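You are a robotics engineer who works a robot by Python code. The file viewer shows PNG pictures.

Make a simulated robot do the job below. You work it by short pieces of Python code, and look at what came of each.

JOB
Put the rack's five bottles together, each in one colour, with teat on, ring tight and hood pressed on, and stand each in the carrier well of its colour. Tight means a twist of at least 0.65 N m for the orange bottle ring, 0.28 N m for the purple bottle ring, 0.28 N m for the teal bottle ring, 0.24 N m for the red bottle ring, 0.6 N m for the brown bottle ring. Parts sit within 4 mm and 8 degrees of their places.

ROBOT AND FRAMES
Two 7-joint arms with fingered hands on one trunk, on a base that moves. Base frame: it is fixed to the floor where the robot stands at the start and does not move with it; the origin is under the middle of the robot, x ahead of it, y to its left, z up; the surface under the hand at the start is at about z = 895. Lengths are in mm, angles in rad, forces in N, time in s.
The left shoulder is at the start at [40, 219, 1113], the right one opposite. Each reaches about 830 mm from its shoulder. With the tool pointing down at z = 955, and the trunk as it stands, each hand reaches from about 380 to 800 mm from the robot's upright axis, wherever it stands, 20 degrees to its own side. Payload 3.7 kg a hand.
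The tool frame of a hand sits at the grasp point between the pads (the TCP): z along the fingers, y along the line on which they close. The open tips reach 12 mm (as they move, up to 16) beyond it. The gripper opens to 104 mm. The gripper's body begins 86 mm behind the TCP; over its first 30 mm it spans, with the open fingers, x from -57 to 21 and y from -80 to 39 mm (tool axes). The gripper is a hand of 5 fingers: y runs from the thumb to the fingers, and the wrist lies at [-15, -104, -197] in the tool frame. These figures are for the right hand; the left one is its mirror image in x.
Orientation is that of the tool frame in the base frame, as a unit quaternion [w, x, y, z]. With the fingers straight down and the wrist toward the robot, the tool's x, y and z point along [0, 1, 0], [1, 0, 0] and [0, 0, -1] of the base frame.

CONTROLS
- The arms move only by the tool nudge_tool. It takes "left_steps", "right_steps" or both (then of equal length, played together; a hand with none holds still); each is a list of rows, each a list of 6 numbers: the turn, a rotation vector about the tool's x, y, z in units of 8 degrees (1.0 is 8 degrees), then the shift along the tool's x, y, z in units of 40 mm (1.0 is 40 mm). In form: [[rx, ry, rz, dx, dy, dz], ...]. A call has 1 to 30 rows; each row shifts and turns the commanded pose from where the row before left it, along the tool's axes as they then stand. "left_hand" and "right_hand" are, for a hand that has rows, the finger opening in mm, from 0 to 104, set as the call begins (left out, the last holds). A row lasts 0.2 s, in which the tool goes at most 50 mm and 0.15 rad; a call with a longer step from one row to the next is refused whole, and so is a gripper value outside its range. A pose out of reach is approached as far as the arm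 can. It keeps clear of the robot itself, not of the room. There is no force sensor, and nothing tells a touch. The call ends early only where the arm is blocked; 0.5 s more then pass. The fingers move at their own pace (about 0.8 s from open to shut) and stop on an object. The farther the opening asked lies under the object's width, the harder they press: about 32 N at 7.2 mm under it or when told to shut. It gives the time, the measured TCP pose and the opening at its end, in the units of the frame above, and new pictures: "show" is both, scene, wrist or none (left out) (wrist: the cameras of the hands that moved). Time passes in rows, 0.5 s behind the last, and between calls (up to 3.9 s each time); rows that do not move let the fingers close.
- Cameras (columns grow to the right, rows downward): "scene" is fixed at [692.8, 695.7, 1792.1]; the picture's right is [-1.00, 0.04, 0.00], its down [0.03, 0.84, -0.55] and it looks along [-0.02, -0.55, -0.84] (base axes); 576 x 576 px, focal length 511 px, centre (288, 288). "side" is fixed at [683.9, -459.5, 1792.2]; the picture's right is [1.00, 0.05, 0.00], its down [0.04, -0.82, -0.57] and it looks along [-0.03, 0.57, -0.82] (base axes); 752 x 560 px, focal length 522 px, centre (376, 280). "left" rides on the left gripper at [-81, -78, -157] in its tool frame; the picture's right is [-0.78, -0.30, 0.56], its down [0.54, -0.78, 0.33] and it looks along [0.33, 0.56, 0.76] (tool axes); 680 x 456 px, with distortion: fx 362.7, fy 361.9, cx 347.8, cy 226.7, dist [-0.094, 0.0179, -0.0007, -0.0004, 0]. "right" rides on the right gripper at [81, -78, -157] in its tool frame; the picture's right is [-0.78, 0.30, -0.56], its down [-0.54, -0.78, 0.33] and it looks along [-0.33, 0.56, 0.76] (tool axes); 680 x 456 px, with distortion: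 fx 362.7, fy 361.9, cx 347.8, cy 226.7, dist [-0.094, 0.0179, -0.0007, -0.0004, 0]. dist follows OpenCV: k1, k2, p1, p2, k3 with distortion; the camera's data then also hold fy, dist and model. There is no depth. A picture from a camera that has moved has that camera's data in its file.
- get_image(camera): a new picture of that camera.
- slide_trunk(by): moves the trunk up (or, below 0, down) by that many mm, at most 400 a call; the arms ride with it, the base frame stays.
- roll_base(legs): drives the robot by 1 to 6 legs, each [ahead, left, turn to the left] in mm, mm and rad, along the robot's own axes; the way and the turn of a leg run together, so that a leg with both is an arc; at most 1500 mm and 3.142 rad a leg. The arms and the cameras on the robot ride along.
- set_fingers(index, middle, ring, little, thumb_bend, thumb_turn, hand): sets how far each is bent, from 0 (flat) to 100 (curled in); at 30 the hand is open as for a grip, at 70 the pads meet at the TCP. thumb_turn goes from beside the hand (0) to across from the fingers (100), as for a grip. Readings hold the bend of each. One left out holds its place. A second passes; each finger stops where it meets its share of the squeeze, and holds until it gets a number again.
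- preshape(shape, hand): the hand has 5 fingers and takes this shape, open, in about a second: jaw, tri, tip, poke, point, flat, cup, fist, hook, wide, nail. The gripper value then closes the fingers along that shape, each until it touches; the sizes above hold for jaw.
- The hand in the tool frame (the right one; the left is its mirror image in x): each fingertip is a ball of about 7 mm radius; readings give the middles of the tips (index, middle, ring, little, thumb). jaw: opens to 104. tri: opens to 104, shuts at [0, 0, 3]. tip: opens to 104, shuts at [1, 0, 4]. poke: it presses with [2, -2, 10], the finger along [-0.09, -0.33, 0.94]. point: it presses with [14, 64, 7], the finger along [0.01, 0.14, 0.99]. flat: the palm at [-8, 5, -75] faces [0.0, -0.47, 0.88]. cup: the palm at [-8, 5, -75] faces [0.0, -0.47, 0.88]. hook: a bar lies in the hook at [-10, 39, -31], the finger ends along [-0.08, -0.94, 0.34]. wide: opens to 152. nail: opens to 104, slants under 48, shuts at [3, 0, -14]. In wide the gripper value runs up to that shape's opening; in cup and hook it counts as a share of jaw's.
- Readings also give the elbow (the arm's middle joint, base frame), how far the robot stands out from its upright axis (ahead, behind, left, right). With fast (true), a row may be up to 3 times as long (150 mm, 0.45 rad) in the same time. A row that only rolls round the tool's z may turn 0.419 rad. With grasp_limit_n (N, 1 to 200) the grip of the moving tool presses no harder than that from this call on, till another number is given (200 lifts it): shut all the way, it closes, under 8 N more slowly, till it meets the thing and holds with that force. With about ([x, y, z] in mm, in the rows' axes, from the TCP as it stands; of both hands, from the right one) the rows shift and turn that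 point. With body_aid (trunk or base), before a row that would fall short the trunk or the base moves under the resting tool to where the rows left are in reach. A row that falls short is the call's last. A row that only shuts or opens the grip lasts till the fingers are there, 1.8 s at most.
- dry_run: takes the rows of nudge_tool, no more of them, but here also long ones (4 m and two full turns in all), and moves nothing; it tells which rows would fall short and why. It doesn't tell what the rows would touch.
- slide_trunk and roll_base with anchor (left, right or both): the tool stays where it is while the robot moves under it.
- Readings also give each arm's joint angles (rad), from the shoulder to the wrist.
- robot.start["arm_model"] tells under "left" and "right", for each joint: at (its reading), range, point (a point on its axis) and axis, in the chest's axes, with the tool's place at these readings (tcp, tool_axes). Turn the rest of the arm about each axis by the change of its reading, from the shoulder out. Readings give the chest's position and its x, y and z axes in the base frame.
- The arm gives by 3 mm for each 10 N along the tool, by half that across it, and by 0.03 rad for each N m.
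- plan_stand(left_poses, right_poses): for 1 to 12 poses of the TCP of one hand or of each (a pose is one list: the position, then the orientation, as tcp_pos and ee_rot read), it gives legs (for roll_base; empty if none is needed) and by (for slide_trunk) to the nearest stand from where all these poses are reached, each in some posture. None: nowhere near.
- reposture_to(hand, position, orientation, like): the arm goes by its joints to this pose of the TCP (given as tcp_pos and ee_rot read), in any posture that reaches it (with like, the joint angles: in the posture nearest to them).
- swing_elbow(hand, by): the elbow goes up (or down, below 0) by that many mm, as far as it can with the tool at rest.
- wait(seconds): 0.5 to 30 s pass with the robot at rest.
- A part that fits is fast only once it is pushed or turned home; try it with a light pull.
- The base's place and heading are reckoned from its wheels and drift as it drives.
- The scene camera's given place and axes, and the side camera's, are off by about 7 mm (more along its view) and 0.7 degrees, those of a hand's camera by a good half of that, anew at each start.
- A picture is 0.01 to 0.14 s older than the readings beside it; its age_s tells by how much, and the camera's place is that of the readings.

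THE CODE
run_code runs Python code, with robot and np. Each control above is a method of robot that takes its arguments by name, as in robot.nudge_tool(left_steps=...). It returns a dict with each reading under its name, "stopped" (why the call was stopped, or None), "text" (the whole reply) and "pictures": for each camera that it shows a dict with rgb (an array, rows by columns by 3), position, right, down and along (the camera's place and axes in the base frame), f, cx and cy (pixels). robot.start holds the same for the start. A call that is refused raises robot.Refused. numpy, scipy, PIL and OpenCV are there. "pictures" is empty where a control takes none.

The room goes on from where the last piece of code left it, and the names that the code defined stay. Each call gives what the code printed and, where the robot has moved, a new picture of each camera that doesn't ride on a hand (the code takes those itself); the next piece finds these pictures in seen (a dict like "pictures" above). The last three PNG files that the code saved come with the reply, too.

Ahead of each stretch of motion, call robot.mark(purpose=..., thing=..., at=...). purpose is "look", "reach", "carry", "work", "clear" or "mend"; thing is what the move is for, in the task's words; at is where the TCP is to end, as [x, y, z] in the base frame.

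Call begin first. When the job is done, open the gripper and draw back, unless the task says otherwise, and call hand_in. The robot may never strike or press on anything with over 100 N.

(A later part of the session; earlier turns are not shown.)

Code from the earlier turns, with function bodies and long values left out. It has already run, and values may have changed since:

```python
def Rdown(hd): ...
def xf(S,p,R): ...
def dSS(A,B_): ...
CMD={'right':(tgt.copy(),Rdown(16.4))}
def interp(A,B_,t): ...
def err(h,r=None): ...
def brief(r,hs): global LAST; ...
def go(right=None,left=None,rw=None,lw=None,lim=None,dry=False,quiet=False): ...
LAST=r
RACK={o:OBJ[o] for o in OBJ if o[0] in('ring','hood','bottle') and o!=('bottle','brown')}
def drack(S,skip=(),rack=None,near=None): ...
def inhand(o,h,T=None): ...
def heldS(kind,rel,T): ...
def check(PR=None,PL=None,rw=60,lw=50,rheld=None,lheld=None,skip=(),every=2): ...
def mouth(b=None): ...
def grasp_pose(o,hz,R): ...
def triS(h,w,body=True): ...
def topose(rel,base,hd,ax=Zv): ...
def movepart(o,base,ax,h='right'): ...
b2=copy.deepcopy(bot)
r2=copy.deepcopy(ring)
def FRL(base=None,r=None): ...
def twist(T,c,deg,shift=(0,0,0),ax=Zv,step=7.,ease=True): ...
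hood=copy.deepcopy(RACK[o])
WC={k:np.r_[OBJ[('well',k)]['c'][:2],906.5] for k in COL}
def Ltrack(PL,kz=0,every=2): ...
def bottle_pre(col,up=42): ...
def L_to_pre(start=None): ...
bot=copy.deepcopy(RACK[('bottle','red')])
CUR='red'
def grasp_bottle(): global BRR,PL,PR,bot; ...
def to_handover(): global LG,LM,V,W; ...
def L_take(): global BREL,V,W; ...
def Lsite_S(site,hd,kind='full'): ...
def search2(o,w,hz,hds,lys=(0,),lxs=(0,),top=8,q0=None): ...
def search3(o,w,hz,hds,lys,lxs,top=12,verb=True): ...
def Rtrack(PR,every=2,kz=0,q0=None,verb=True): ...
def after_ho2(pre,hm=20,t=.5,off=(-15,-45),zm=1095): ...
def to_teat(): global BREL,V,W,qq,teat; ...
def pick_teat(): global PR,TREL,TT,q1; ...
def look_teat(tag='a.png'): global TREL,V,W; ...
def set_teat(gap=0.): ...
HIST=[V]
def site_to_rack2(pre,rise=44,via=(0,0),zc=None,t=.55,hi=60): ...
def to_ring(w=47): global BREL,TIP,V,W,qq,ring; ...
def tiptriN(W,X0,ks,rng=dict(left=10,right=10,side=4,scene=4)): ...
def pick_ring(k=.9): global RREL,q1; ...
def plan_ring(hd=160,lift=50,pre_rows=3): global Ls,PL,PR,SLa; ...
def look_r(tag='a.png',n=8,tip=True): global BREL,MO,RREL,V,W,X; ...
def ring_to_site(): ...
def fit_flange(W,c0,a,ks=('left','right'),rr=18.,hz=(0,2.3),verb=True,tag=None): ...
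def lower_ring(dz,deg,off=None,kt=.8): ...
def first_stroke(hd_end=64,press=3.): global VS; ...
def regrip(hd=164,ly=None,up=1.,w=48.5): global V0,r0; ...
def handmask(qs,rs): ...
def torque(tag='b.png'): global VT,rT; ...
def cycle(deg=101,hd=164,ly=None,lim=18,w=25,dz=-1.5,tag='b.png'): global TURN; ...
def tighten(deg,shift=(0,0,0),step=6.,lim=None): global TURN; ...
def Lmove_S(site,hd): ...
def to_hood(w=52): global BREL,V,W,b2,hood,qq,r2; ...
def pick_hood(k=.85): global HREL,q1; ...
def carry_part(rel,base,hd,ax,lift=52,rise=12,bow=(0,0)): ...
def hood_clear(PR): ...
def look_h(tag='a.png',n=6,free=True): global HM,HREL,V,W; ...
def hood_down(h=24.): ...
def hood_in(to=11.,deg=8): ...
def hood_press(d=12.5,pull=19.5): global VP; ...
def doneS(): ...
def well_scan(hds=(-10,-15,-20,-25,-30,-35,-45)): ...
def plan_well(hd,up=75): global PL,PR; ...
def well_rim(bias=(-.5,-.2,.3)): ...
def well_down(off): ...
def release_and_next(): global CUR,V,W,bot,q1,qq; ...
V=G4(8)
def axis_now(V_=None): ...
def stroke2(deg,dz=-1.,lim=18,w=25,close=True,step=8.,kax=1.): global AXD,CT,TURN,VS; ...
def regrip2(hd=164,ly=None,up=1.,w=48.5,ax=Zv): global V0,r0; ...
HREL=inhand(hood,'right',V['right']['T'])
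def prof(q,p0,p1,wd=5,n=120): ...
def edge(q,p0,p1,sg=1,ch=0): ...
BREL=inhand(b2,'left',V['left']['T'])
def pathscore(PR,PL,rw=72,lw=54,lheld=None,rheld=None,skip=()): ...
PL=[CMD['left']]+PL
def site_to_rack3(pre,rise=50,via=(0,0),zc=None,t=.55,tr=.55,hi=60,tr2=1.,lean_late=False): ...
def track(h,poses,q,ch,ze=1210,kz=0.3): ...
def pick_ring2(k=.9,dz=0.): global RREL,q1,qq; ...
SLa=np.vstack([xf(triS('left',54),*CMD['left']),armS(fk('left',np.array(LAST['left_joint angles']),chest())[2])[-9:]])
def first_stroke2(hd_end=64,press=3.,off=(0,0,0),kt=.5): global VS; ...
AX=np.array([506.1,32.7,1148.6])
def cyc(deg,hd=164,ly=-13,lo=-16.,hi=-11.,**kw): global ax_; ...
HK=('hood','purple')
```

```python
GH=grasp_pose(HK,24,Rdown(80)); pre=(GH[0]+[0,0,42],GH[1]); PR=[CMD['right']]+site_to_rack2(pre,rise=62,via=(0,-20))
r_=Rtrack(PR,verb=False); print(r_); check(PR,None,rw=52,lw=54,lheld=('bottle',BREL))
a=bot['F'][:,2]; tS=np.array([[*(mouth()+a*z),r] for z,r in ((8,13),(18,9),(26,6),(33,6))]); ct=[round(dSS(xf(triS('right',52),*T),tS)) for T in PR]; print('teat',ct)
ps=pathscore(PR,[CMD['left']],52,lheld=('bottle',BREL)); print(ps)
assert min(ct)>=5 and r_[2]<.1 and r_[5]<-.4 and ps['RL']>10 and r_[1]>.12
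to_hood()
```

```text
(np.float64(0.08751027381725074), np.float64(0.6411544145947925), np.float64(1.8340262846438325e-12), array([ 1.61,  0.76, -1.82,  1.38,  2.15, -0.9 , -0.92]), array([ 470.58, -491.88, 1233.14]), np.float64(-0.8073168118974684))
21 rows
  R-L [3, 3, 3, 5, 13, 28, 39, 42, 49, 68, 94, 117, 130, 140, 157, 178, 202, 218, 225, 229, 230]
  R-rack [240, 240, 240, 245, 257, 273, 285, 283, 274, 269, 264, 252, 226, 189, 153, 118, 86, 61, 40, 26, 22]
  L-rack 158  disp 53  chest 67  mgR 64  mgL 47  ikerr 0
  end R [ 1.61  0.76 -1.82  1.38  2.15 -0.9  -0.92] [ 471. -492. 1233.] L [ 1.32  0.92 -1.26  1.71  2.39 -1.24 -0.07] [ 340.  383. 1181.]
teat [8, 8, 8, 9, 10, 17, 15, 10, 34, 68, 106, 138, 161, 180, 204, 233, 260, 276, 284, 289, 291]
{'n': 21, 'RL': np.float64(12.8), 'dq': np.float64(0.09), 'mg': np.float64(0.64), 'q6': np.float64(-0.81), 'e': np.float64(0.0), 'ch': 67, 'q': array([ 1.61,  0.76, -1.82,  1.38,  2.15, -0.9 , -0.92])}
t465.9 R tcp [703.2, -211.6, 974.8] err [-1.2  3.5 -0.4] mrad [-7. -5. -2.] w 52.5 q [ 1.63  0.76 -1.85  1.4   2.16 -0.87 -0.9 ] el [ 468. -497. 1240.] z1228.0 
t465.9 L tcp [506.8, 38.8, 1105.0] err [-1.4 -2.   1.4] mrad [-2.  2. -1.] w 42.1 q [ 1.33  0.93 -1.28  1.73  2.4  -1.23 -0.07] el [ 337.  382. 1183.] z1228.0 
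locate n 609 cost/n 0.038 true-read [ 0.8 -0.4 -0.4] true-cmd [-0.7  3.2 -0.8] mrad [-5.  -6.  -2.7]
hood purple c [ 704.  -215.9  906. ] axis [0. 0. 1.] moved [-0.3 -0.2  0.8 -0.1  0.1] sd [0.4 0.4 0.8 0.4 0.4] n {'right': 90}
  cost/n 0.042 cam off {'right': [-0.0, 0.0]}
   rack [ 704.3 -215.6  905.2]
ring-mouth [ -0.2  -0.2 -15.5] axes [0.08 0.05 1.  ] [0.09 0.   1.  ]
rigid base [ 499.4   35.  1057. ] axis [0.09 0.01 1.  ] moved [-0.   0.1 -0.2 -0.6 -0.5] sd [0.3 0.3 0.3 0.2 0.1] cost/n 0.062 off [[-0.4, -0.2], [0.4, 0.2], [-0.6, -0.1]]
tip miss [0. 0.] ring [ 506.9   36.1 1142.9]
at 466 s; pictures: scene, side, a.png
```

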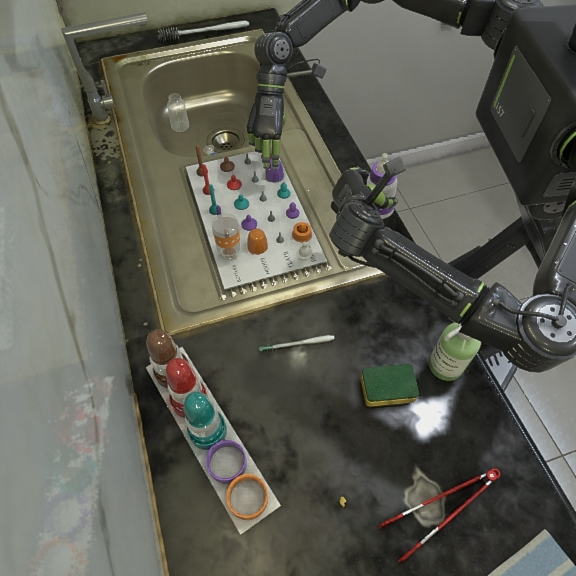

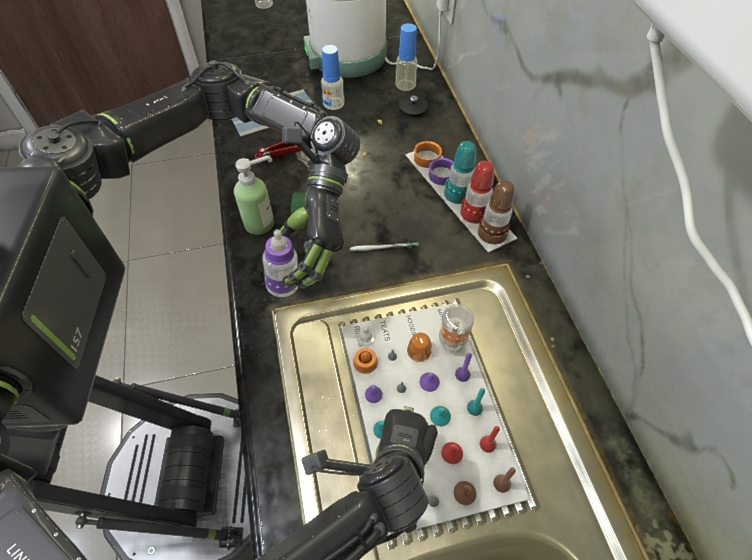

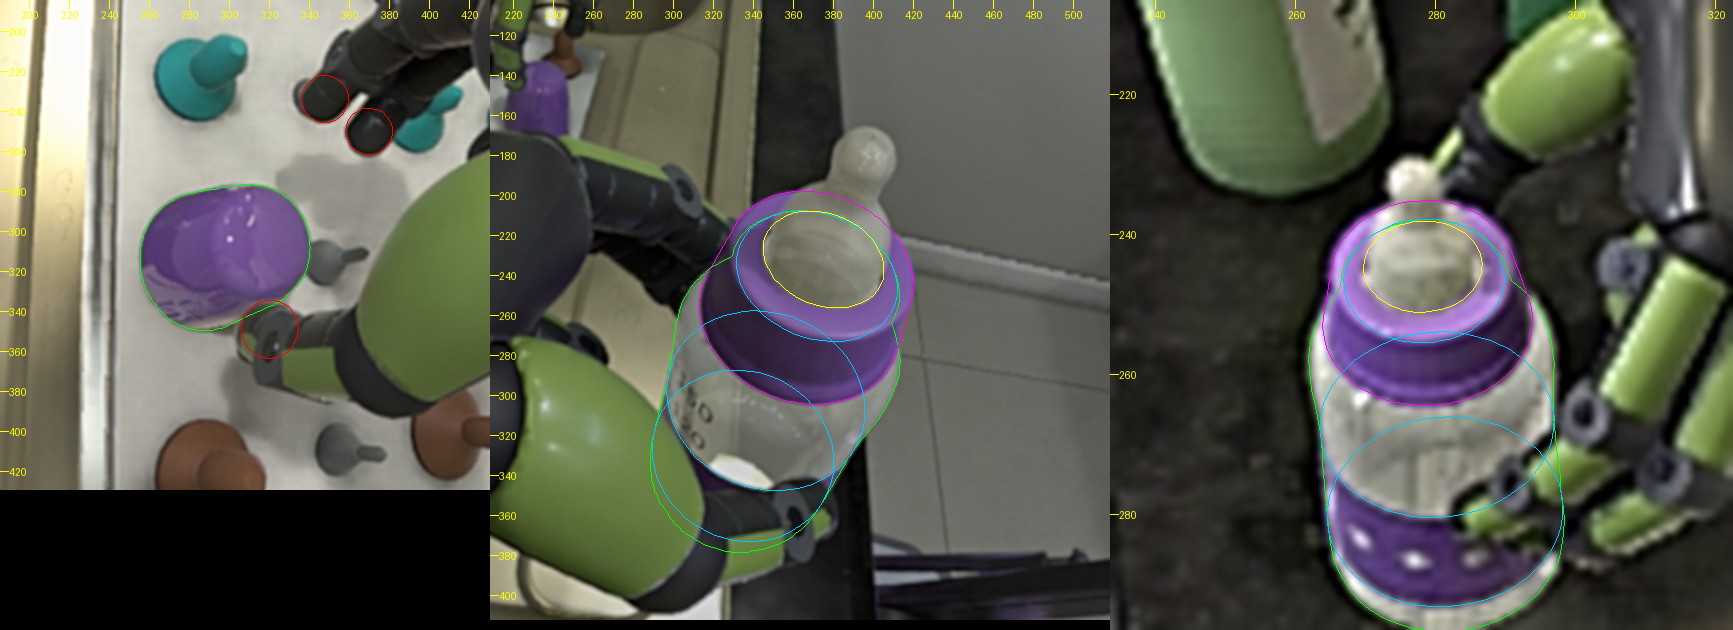

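```python
pick_hood()
a=b2['F'][:,2]; PR=carry_part(HREL,r2['c']+a*62+[-.5,-3,0],140,a,lift=56,bow=(0,-35))
print(Rtrack(PR,verb=False)); check(PR,None,rw=38,lw=54,rheld=('hood',HREL),lheld=('bottle',BREL)); print(hood_clear(PR))
T=topose(HREL,r2['c']+a*5,132,a); print('seated clear',dSS(xf(triS('right',40),*T),SLa),Rtrack(PR+[T],verb=False))
```

```text
t467.4 R tcp [704.8, -215.2, 932.6] err [-0.   2.7 -0.3] mrad [-7. -5. -2.] w 52.5 q [ 1.54  0.74 -1.84  1.36  2.14 -0.83 -0.96] el [ 473. -486. 1216.] z1228.0 
t468.5 R tcp [703.2, -215.0, 934.7] err [-1.6  2.9  1.8] mrad [-5. -6. -2.] w 32.4 q [ 1.54  0.74 -1.84  1.36  2.14 -0.83 -0.96] el [ 470. -487. 1218.] z1228.0 
   tips [9.5, 24.0, 4.4] [-8.8, 23.9, 2.5] [0.3, -25.3, 3.1] [57.0, 57.0, 98.0, 99.0, 56.0, 100.0]
locate n 556 cost/n 0.039 true-read [1.3 0.7 0.2] true-cmd [-0.4  3.5  1.5] mrad [-5.2 -5.9 -2.4]
hood purple c [ 704.6 -214.7  906.1] axis [-0.    0.02  1.  ] moved [ 0.5  1.6  0.1 -1.  -0.2] sd [0.4 0.4 0.7 0.5 0.7] n {'right': 100}
  cost/n 0.064 cam off {'right': [-0.0, 0.0]}
HREL [-0.1 -0.1 28.3] [-0.    0.01 -1.  ]
(np.float64(0.10354388797148306), np.float64(0.30353684478271914), np.float64(3.0554680203472587e-12), array([ 1.94,  0.04, -1.5 ,  1.09,  2.56, -1.59, -1.13]), array([ 501.55, -277.41, 1344.73]), np.float64(-0.827))
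18 rows
  R-L [246, 242, 236, 226, 210, 189, 174, 161, 148, 137, 124, 100, 76, 60, 45, 33, 27, 25]
  R-rack [-23, -23, -22, 5, 38, 77, 116, 149, 181, 215, 238, 253, 262, 272, 275, 274, 274, 274]
  L-rack 160  disp 56  chest 133  mgR 30  mgL 46  ikerr 0
  end R [ 1.94  0.04 -1.5   1.09  2.56 -1.59 -1.13] [ 502. -277. 1345.] L [ 1.33  0.93 -1.28  1.71  2.4  -1.23 -0.08] [ 340.  383. 1184.]
[np.float64(16.4), np.float64(12.5), np.float64(9.2), np.float64(8.0)]
seated clear 23.938296665953423 (np.float64(0.2302790535220265), np.float64(0.30353684478271914), np.float64(3.3650860623618767e-11), array([ 1.88,  0.13, -1.57,  1.3 ,  2.49, -1.36, -1.02]), array([ 510.76, -304.54, 1324.82]), np.float64(-0.827))
at 469 s; pictures: scene, side, a.png
```

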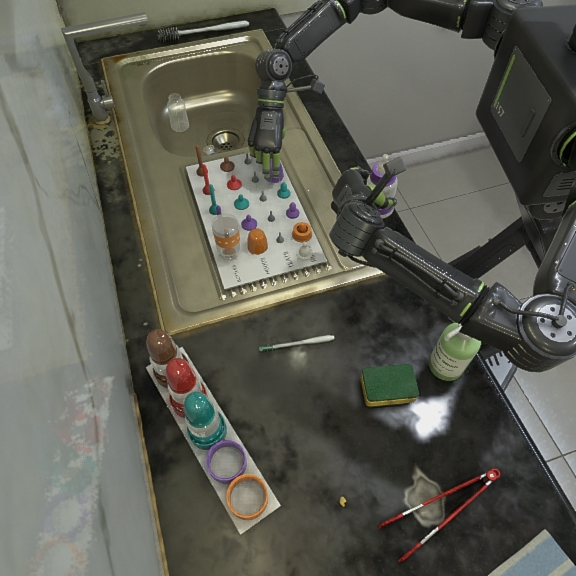

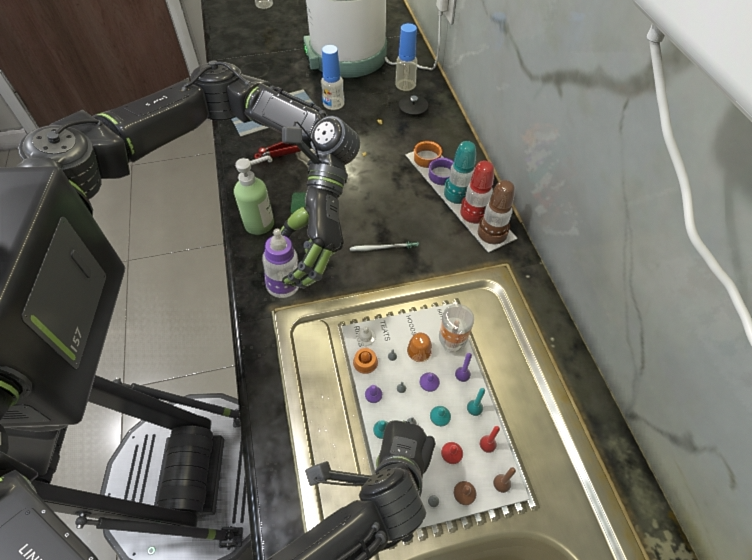

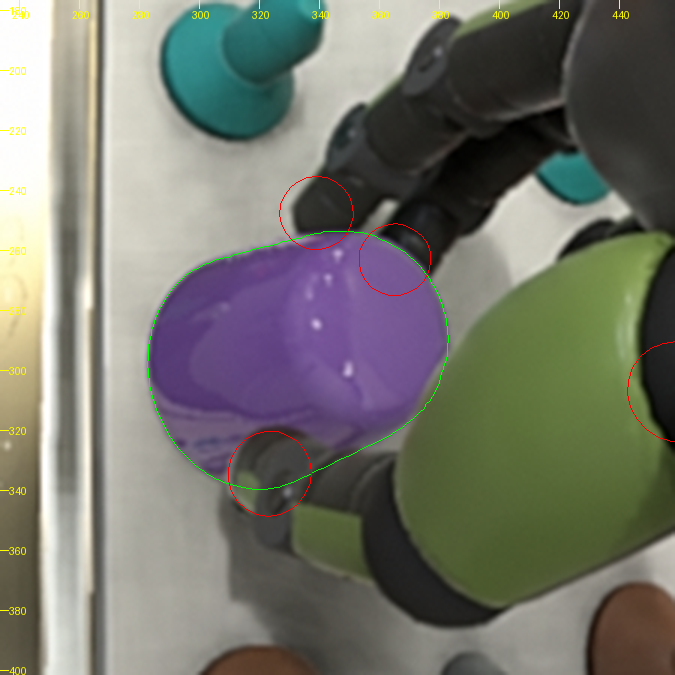

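```python
robot.mark(purpose='carry',thing=CUR+' bottle hood',at=PR[-1][0].tolist())
go(right=PR); look_h('b.png'); HREL1=HREL
assert np.hypot(*HM[:2])<6 and 54<HM[2]<66
hood_down()
```

```text
t472.6 R tcp [512.6, 38.2, 1230.5] err [-1.7  4.2 -2.3] mrad [ 3. -6. -9.] w 31.1 q [ 1.91  0.04 -1.44  1.11  2.5  -1.59 -1.09] el [ 504. -280. 1338.] z1228.2 
bottle [ 499.9   33.9 1058. ] ring [ 506.6   37.3 1143.6] ax [0.08 0.04 1.  ] | hood [ 509.9   37.9 1200.8] ax [0.09 0.03 0.99] | hood-ring [-1.2 -1.6 57.2] HREL [ 0.4 -0.6 30.2]
t475.1 R tcp [512.6, 37.7, 1198.1] err [ 0.2  3.2 -1.6] mrad [ 0. -3. -7.] w 31.1 q [ 1.86  0.07 -1.46  1.19  2.45 -1.53 -1.09] el [ 509. -284. 1318.] z1228.2 
t475.1 L tcp [507.3, 40.0, 1105.8] err [-0.9 -0.8  2.2] mrad [-2.  2. -1.] w 41.2 q [ 1.32  0.92 -1.27  1.73  2.4  -1.23 -0.06] el [ 337.  384. 1183.] z1228.2 
bottle [ 498.7   33.8 1058.3] ring [ 507.5   37.3 1143.7] ax [0.1  0.04 0.99] | hood [ 509.9   37.6 1168.8] ax [0.09 0.03 0.99] | hood-ring [-0.2 -0.8 25.2] HREL [-0.   0.2 29.6]
at 475 s; pictures: scene, side, b.png, a.png
```

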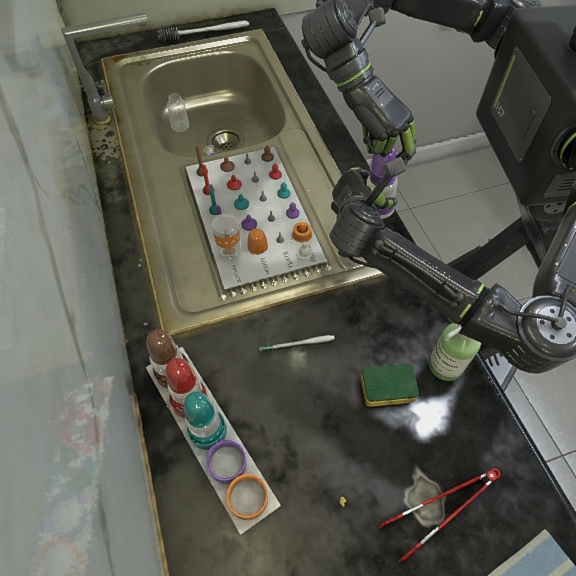

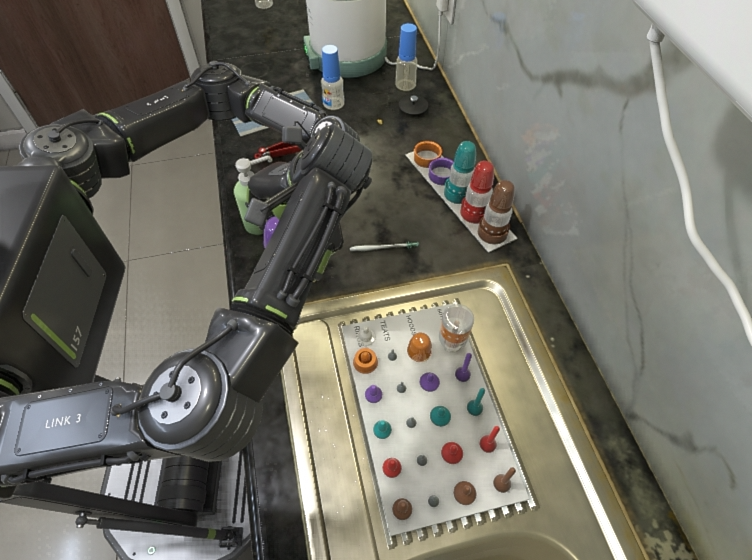

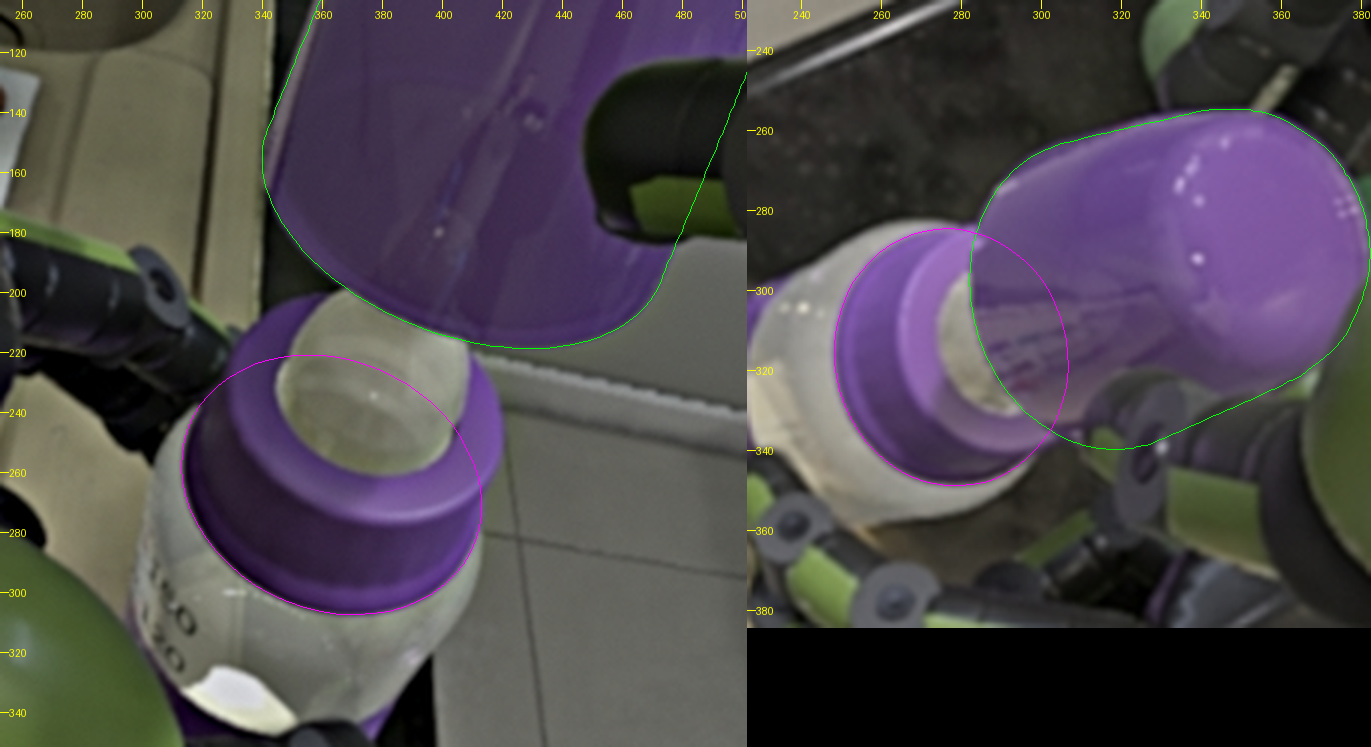

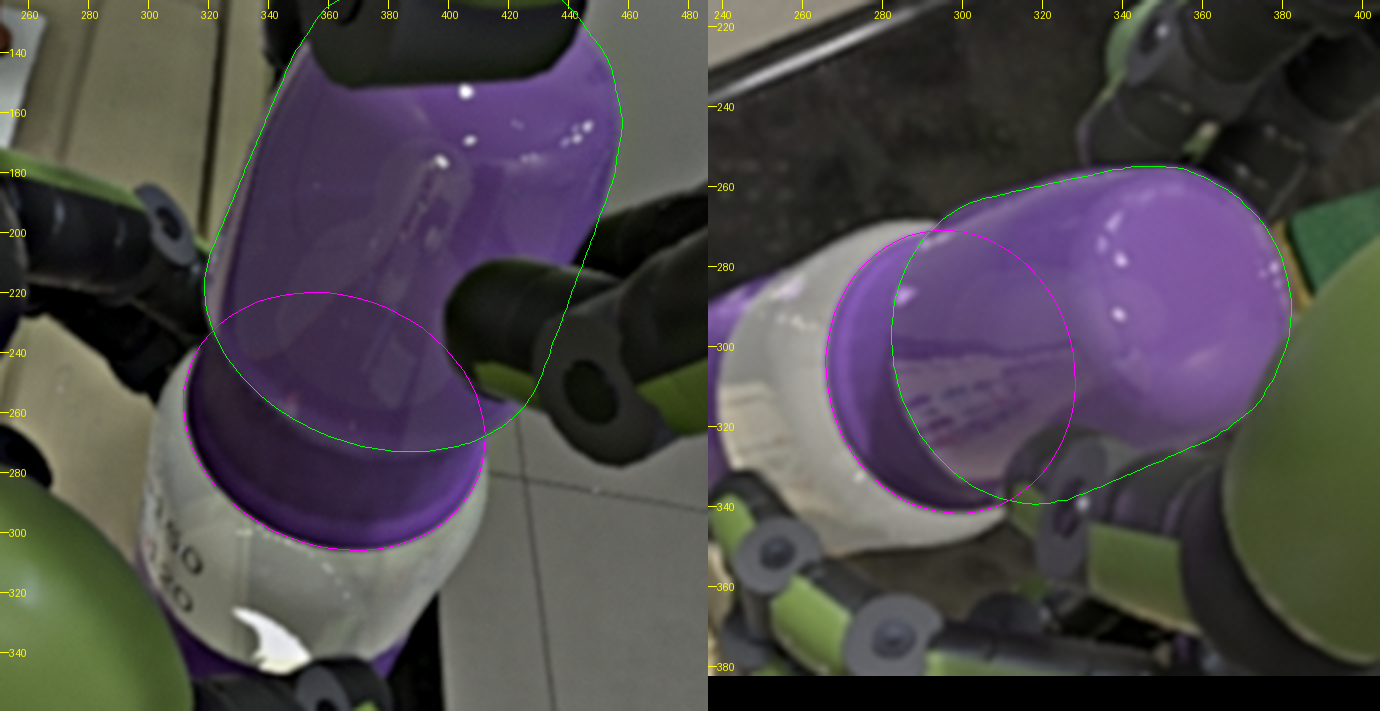

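```python
E1={h:err(h)[0] for h in('right','left')}; hood_in(); print(FRL(E1))
```

```text
t476.7 R tcp [511.0, 39.2, 1186.8] err [-0.4  4.1  1.3] mrad [ 4.  1. -3.] w 31.1 q [ 1.86  0.11 -1.5   1.28  2.44 -1.42 -0.97] el [ 511. -299. 1324.] z1228.5 
t476.7 L tcp [506.6, 39.2, 1104.7] err [-1.6 -1.6  1.1] mrad [-3.  1. -3.] w 41.1 q [ 1.32  0.92 -1.27  1.73  2.4  -1.23 -0.07] el [ 337.  384. 1183.] z1228.5 
bottle [ 501.6   34.2 1054.1] ring [ 506.    38.7 1139.8] ax [0.05 0.05 1.  ] | hood [ 507.7   39.2 1157.6] ax [0.11 0.04 0.99] | hood-ring [ 0.8 -0.5 17.9] HREL [-0.   0.2 29.6]
[array([-4.6,  6.1,  9.7]), array([-1.5, -3.1, -4.3])]
at 477 s; pictures: scene, side, a.png
```

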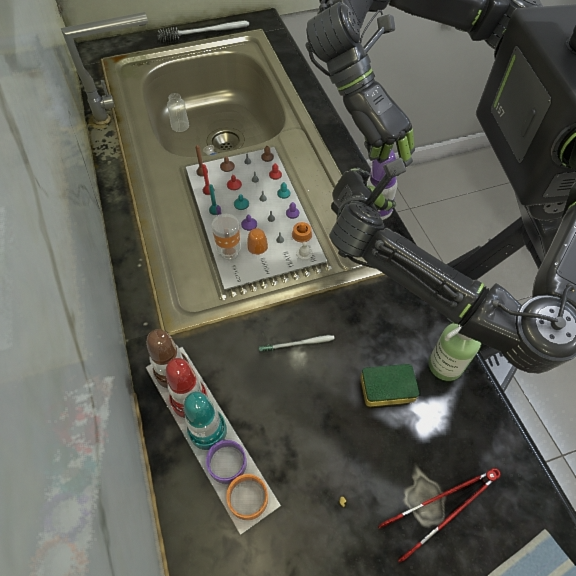

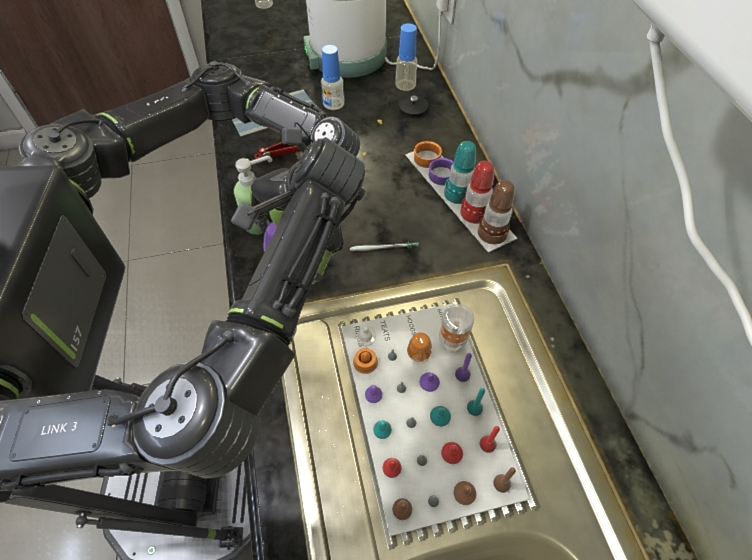

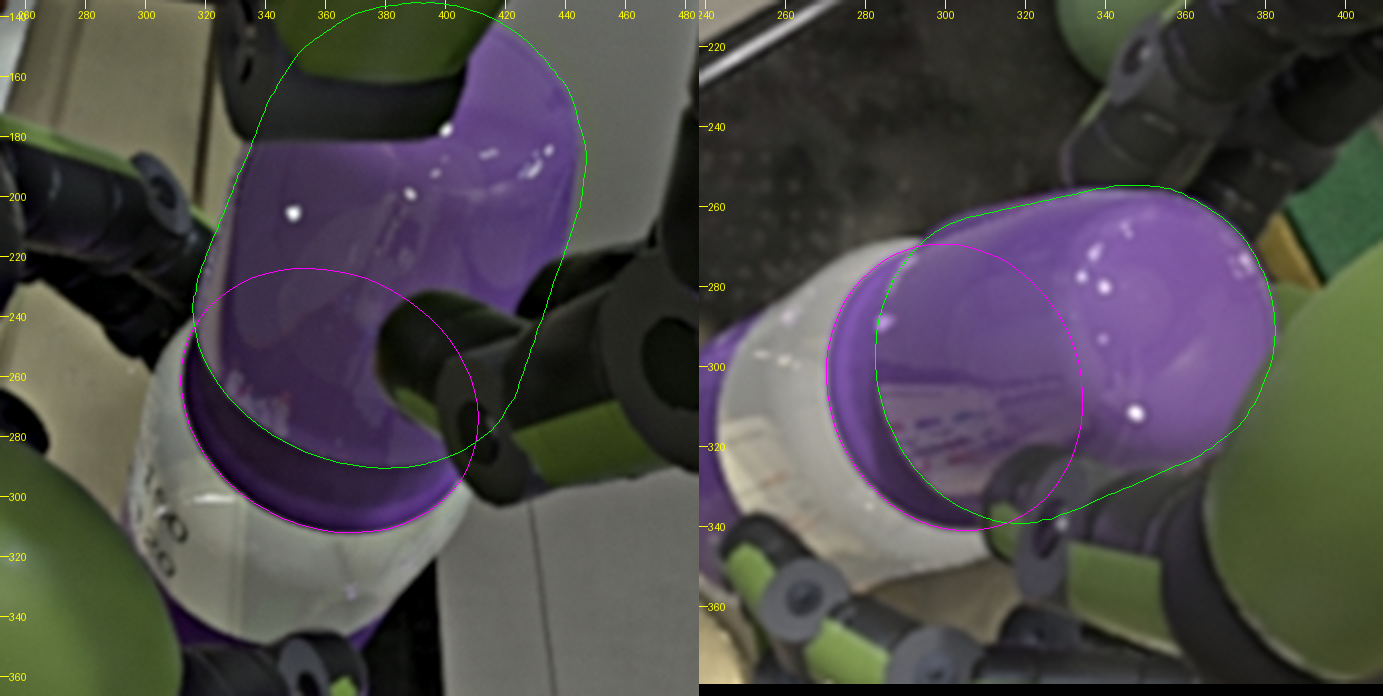

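```python
a=b2['F'][:,2]; ah=hood['F'][:,2]; T0=CMD['right']
T1=movepart(hood,hood['c']+[-1.8,.2,1.2],ah+(a-ah)*.35); c=T1[0]+T1[1]@HREL[0]
TW=twist(T1,c,-8,(0,0,0),ax=a,step=2.); n=len(TW); PR=[]
for i,(p_,R_) in enumerate(TW):
    s=min(1,(i+1)/3); Ti=interp(T0,T1,s); dR=R_@T1[1].T; PR.append((c+dR@(Ti[0]-c),dR@Ti[1]))
robot.mark(purpose='work',thing=CUR+' bottle hood',at=PR[-1][0].tolist())
go(right=PR); brief(LAST,['left']); look_h(free=False); print(FRL(E1))
```

```text
t478.0 R tcp [510.0, 38.2, 1185.8] err [ 1.1  2.9 -1. ] mrad [-2. -7. -2.] w 30.7 q [ 1.9   0.16 -1.52  1.38  2.39 -1.31 -0.82] el [ 508. -313. 1333.] z1228.5 
t478.0 L tcp [506.4, 39.6, 1105.6] err [-1.8 -1.2  2. ] mrad [-3.  1. -3.] w 41.6 q [ 1.32  0.92 -1.27  1.73  2.4  -1.23 -0.07] el [ 337.  384. 1183.] z1228.5 
bottle [ 498.6   34.9 1056.4] ring [ 506.3   37.8 1141.9] ax [0.09 0.03 0.99] | hood [ 507.    38.1 1156.4] ax [0.08 0.04 1.  ] | hood-ring [-0.6 -0.2 14.5] HREL [-0.   0.2 29.6]
[array([ 6. , -2.2,  1.7]), array([-4.1, -1.3,  0.5])]
at 478 s; pictures: scene, side, a.png
```

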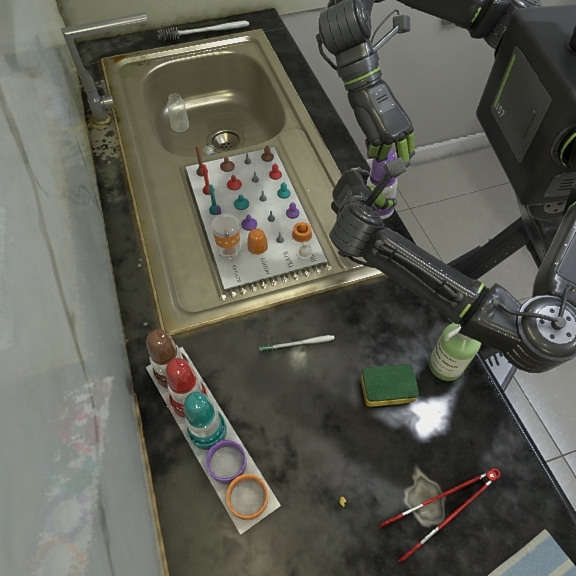

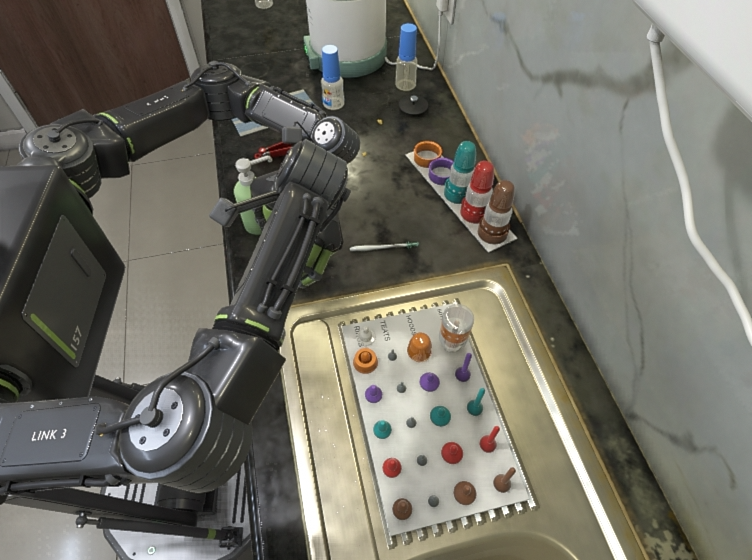

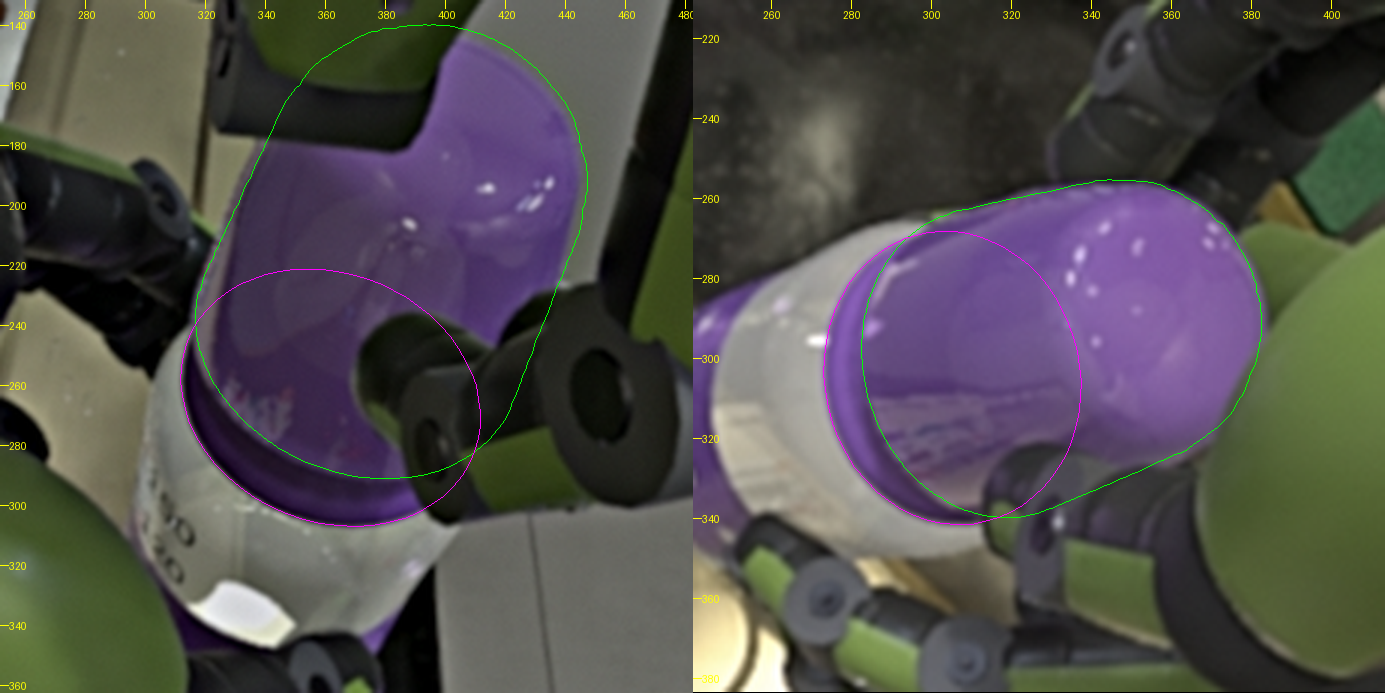

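```python
hood_press(14.3,19.5)
for v in HIST[-6:]: print(v['right']['T'][0].round(1),'L ring edge',round(edge(v['left'],(362,290),(356,322),1,1),2),round(edge(v['left'],(338,277),(320,303),1,1),2))
```

```text
t479.4 R tcp [508.6, 39.3, 1179.3] err [1.  4.5 6.7] mrad [ 1. -6. -8.] w 29.9 q [ 1.91  0.16 -1.55  1.4   2.4  -1.28 -0.83] el [ 504. -316. 1331.] z1227.4 
t479.4 L tcp [505.6, 39.2, 1101.8] err [-2.6 -1.6 -1.8] mrad [-1.  3. -2.] w 40.9 q [ 1.32  0.93 -1.27  1.73  2.39 -1.23 -0.06] el [ 335.  381. 1181.] z1227.4 
bottle [ 498.2   35.4 1051.2] ring [ 505.6   38.3 1136.7] ax [0.09 0.03 1.  ] | hood [ 506.5   39.6 1149.9] ax [0.08 0.04 1.  ] | hood-ring [-0.2  0.9 13.2] HREL [-0.   0.2 29.6]
[array([ 3.5,  7.7, 27.5]), array([ -2.9,   0.6, -18.7])]
t480.9 R tcp [508.4, 39.0, 1190.8] err [-1.   3.5 -1.2] mrad [-4. -3. -2.] w 28.1 q [ 1.92  0.16 -1.53  1.37  2.41 -1.31 -0.82] el [ 504. -308. 1332.] z1227.4 
t480.9 L tcp [507.4, 39.7, 1108.2] err [-0.8 -1.1  4.6] mrad [-10.  -2.  -6.] w 41.9 q [ 1.32  0.92 -1.26  1.73  2.4  -1.23 -0.07] el [ 340.  383. 1184.] z1227.4 
bottle [ 498.3   36.  1060.6] ring [ 505.4   37.6 1146.2] ax [0.08 0.02 1.  ] | hood [ 506.2   38.2 1161.2] ax [0.08 0.05 1.  ] | hood-ring [-0.5  0.4 15. ] HREL [-0.   0.2 29.6]
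[array([-7.7,  2. ,  1.5]), array([-2.4, -4.1, 13.1])]
[ 512.4   38.6 1230.8] L ring edge 16.83 16.49
[ 512.4   37.6 1198.3] L ring edge 15.49 16.48
[ 510.5   39.5 1187.1] L ring edge 21.76 20.82
[ 508.9   38.7 1186. ] L ring edge 16.54 17.13
[ 508.4   40.1 1179.4] L ring edge 20.86 21.62
[ 508.1   38.9 1190.7] L ring edge 13.64 12.71
at 481 s; pictures: scene, side, a.png, b.png, c.png
```

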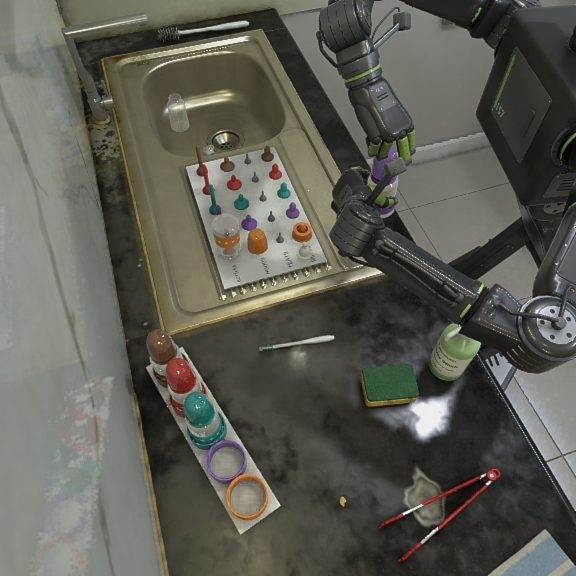

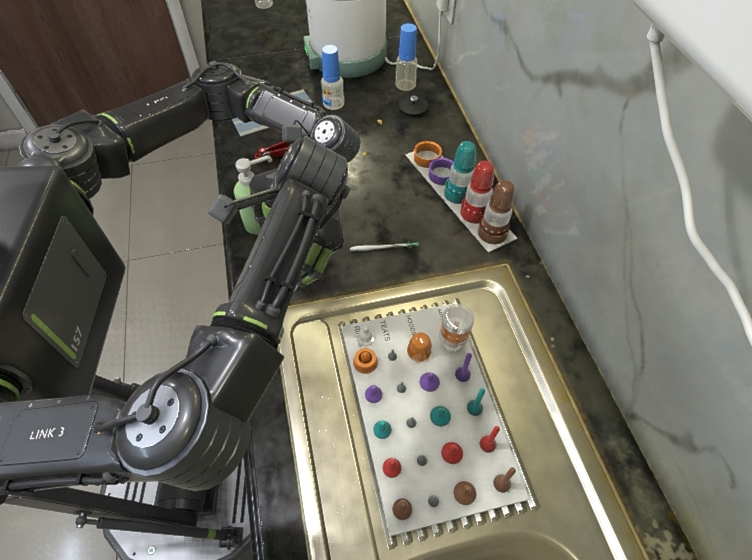

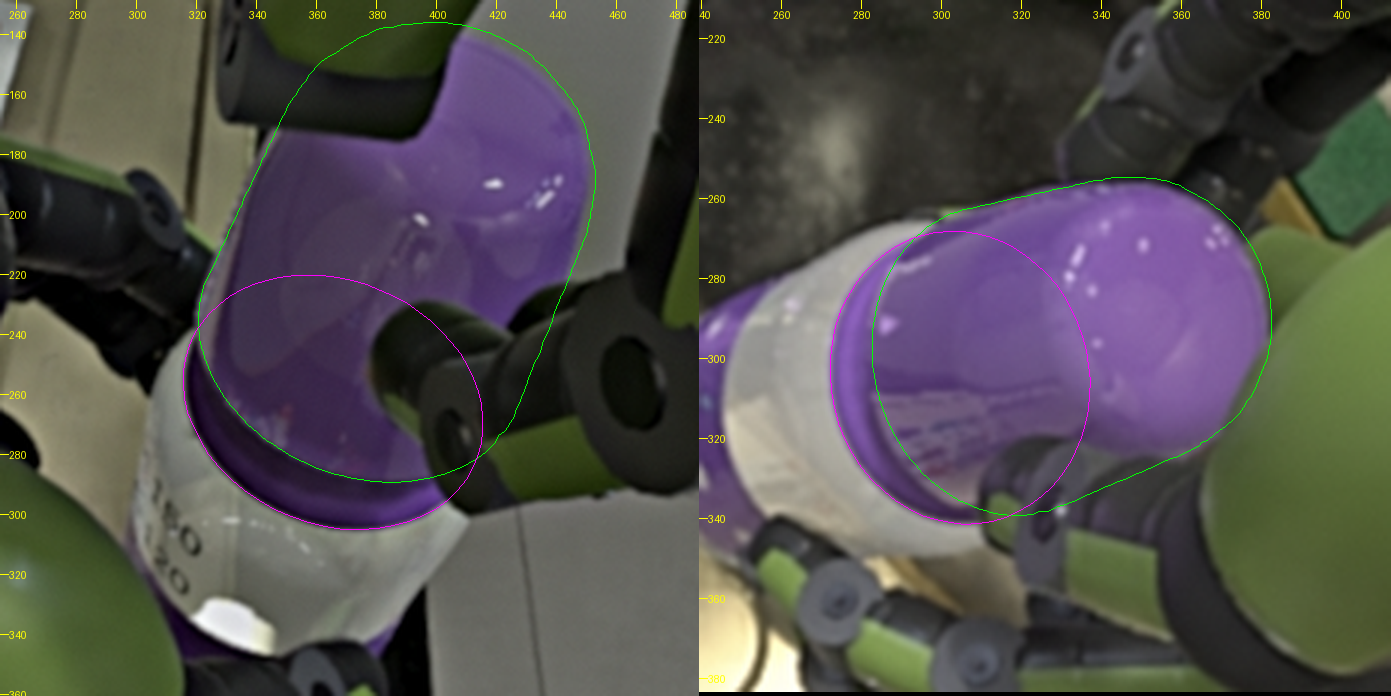

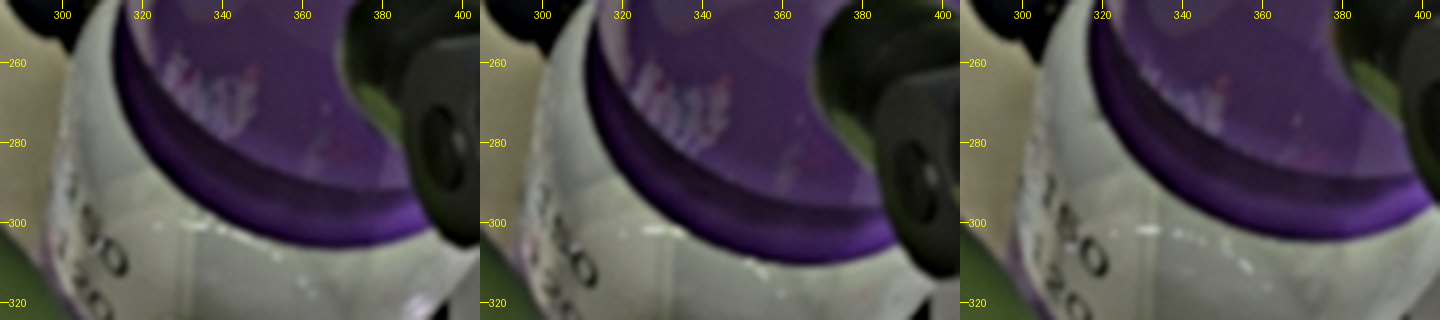

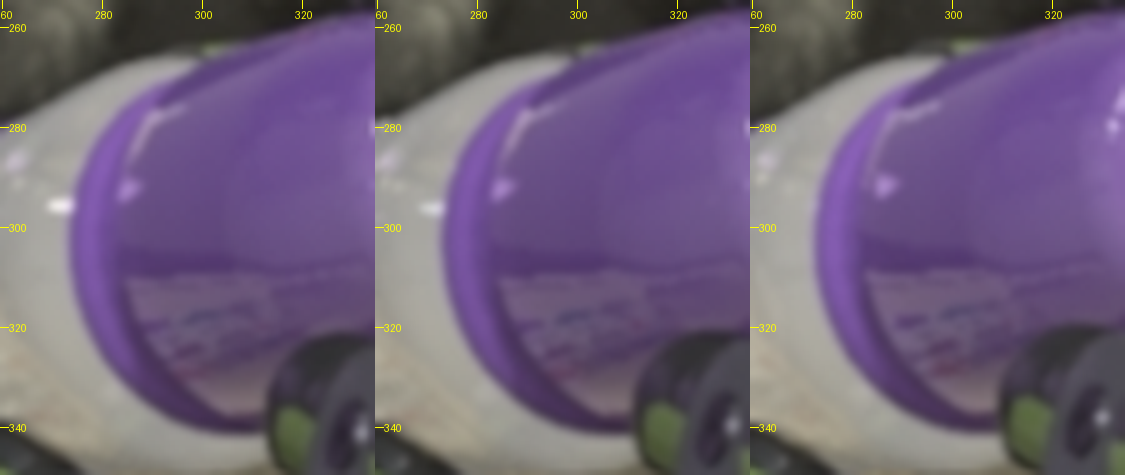

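```python
BREL=inhand(b2,'left',V['left']['T']); print(BREL[0].round(1),BREL[1][:,2].round(3),WC)
well_scan((0,-5,-10,-15,-20,-25,-30,-35,-40))
```

```text
[32.3 -2.3 36.1] [-0.74  0.03 -0.67] {'brown': array([903.12, 301.  , 906.5 ]), 'red': array([866.91, 358.34, 906.5 ]), 'teal': array([830.63, 415.54, 906.5 ]), 'purple': array([794.25, 473.1 , 906.5 ]), 'orange': array([757.97, 530.23, 906.5 ])}
0 done 7 wells 5 wall 105 disp 5 el [ 346.  372. 1147.] q [ 1.19  0.86 -1.42  1.04  0.37 -0.83  2.46] mg 46 err 0.0
-5 done 10 wells 5 wall 102 disp 8 el [ 338.  378. 1148.] q [ 1.18  0.89 -1.41  1.04  0.4  -0.73  2.38] mg 47 err 0.0
-10 done 14 wells 6 wall 98 disp 13 el [ 332.  382. 1149.] q [ 1.17  0.92 -1.4   1.03  0.45 -0.63  2.28] mg 48 err 0.0
-15 done 18 wells 7 wall 95 disp 17 el [ 328.  385. 1150.] q [ 1.17  0.93 -1.4   1.    0.54 -0.52  2.15] mg 47 err 0.0
-20 done 22 wells 8 wall 92 disp 23 el [ 326.  387. 1152.] q [ 1.17  0.94 -1.41  0.96  0.7  -0.41  1.97] mg 47 err 0.0
-25 done 25 wells 9 wall 90 disp 28 el [ 327.  387. 1155.] q [ 1.19  0.94 -1.45  0.89  0.97 -0.31  1.67] mg 47 err 0.0
-30 done 29 wells 10 wall 87 disp 28 el [ 331.  384. 1155.] q [ 1.2   0.93 -1.45  0.81  1.43 -0.26  1.17] mg 47 err 0.0
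-35 done 32 wells 10 wall 85 disp 20 el [ 337.  377. 1144.] q [ 1.15  0.89 -1.29  0.7   1.82 -0.33  0.62] mg 47 err 0.0
-40 done 36 wells 10 wall 83 disp 9 el [ 350.  366. 1138.] q [ 1.13  0.83 -1.17  0.55  2.06 -0.46  0.22] mg 47 err 0.0
at 481 s; pictures: none, as the robot has not moved
```

```python
NXT='orange'; plan_well(-16); Ltrack(PL,every=3)
g=bottle_pre('orange')[1]; print(drack(xf(triS('right',76),*g),[('bottle','orange')],near=RACK[('bottle','orange')]['c']))
r=go(right=PR,left=PL,dry=True)
```

```text
(np.float64(0.1428483524593692), np.float64(0.27469324445861826), np.float64(2.2509365072951749e-10), array([ 1.81, -0.13, -2.21,  0.78,  1.78, -0.8 ,  0.79]), array([ 507.04, -225.62, 1291.44]), np.float64(-0.7771876922304759))
26 rows
  R-L [11, 13, 21, 34, 37, 35, 38, 47, 63, 81, 101, 120, 140, 162, 183, 197, 195, 199, 214, 236, 246, 258, 269, 279, 287, 289]
  R-rack [260, 265, 279, 295, 300, 295, 291, 284, 268, 252, 235, 211, 181, 153, 127, 104, 82, 60, 39, 22, 16, 16, 16, 16, 16, 16]
  L-rack 150  disp 54  chest 127  mgR 27  mgL 47  ikerr 0
  end R [ 1.81 -0.13 -2.21  0.78  1.78 -0.8   0.79] [ 507. -226. 1291.] L [ 1.3   1.01 -1.39  1.11  0.71 -0.64  1.97] [ 317.  398. 1182.]
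done [296, 296, 296, 296, 296, 297, 299, 306, 315, 303, 289, 274, 260, 240, 216, 189, 163, 138, 112, 85, 52, 26, 15, 13, 15, 16]
0 [ 508.   41. 1104.] hd -145 q [ 1.32  0.92 -1.27  1.71  2.39 -1.23 -0.07] el [ 341.  384. 1182.] disp 54 rack 161 wall 357 mg 47 e 0.0
3 [ 508.   41. 1104.] hd -145 q [ 1.32  0.92 -1.27  1.71  2.39 -1.23 -0.07] el [ 341.  384. 1182.] disp 54 rack 161 wall 357 mg 47 e 0.0
6 [ 517.   56. 1104.] hd -137 q [ 1.32  1.01 -1.26  1.77  2.37 -1.14 -0.03] el [ 317.  399. 1186.] disp 62 rack 156 wall 368 mg 50 e 0.0
9 [ 545.  106. 1104.] hd -113 q [ 1.31  1.24 -1.27  1.91  2.24 -0.87  0.16] el [ 252.  428. 1202.] disp 82 rack 150 wall 390 mg 61 e 0.0
12 [ 586.  170. 1104.] hd -90 q [ 1.34  1.38 -1.32  1.94  2.01 -0.66  0.48] el [ 210.  438. 1214.] disp 91 rack 168 wall 346 mg 57 e 0.0
15 [ 635.  245. 1101.] hd -67 q [ 1.38  1.42 -1.38  1.91  1.55 -0.55  1.04] el [ 198.  440. 1218.] disp 93 rack 218 wall 288 mg 61 e 0.0
18 [ 691.  329. 1095.] hd -44 q [ 1.38  1.35 -1.39  1.77  1.04 -0.62  1.63] el [ 220.  436. 1214.] disp 91 rack 273 wall 226 mg 74 e 0.0
21 [ 754.  423. 1074.] hd -24 q [ 1.35  1.17 -1.38  1.44  0.78 -0.72  1.92] el [ 274.  421. 1200.] disp 82 rack 346 wall 146 mg 107 e 0.0
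24 [ 787.  472. 1034.] hd -16 q [ 1.31  1.02 -1.39  1.14  0.71 -0.65  1.97] el [ 314.  401. 1184.] disp 60 rack 381 wall 103 mg 103 e 0.0
25 [ 790.  476. 1030.] hd -16 q [ 1.3   1.01 -1.39  1.11  0.71 -0.64  1.97] el [ 317.  398. 1182.] disp 57 rack 384 wall 99 mg 103 e 0.0
(np.float64(27.06124524067709), ('hood', 'orange'))
every row is in reach
left fingertips at the last pose, as now bent (base frame): [[807.0, 501.0, 1036.0], [796.0, 505.0, 1022.0], [725.0, 490.0, 1056.0], [714.0, 493.0, 1051.0], [783.0, 443.0, 1029.0]]
right fingertips at the last pose, as now bent (base frame): [[826.0, 37.0, 1028.0], [831.0, 21.0, 1029.0], [810.0, -2.0, 1098.0], [812.0, -14.0, 1103.0], [783.0, 16.0, 1029.0]]
at 481 s; pictures: scene, side
```

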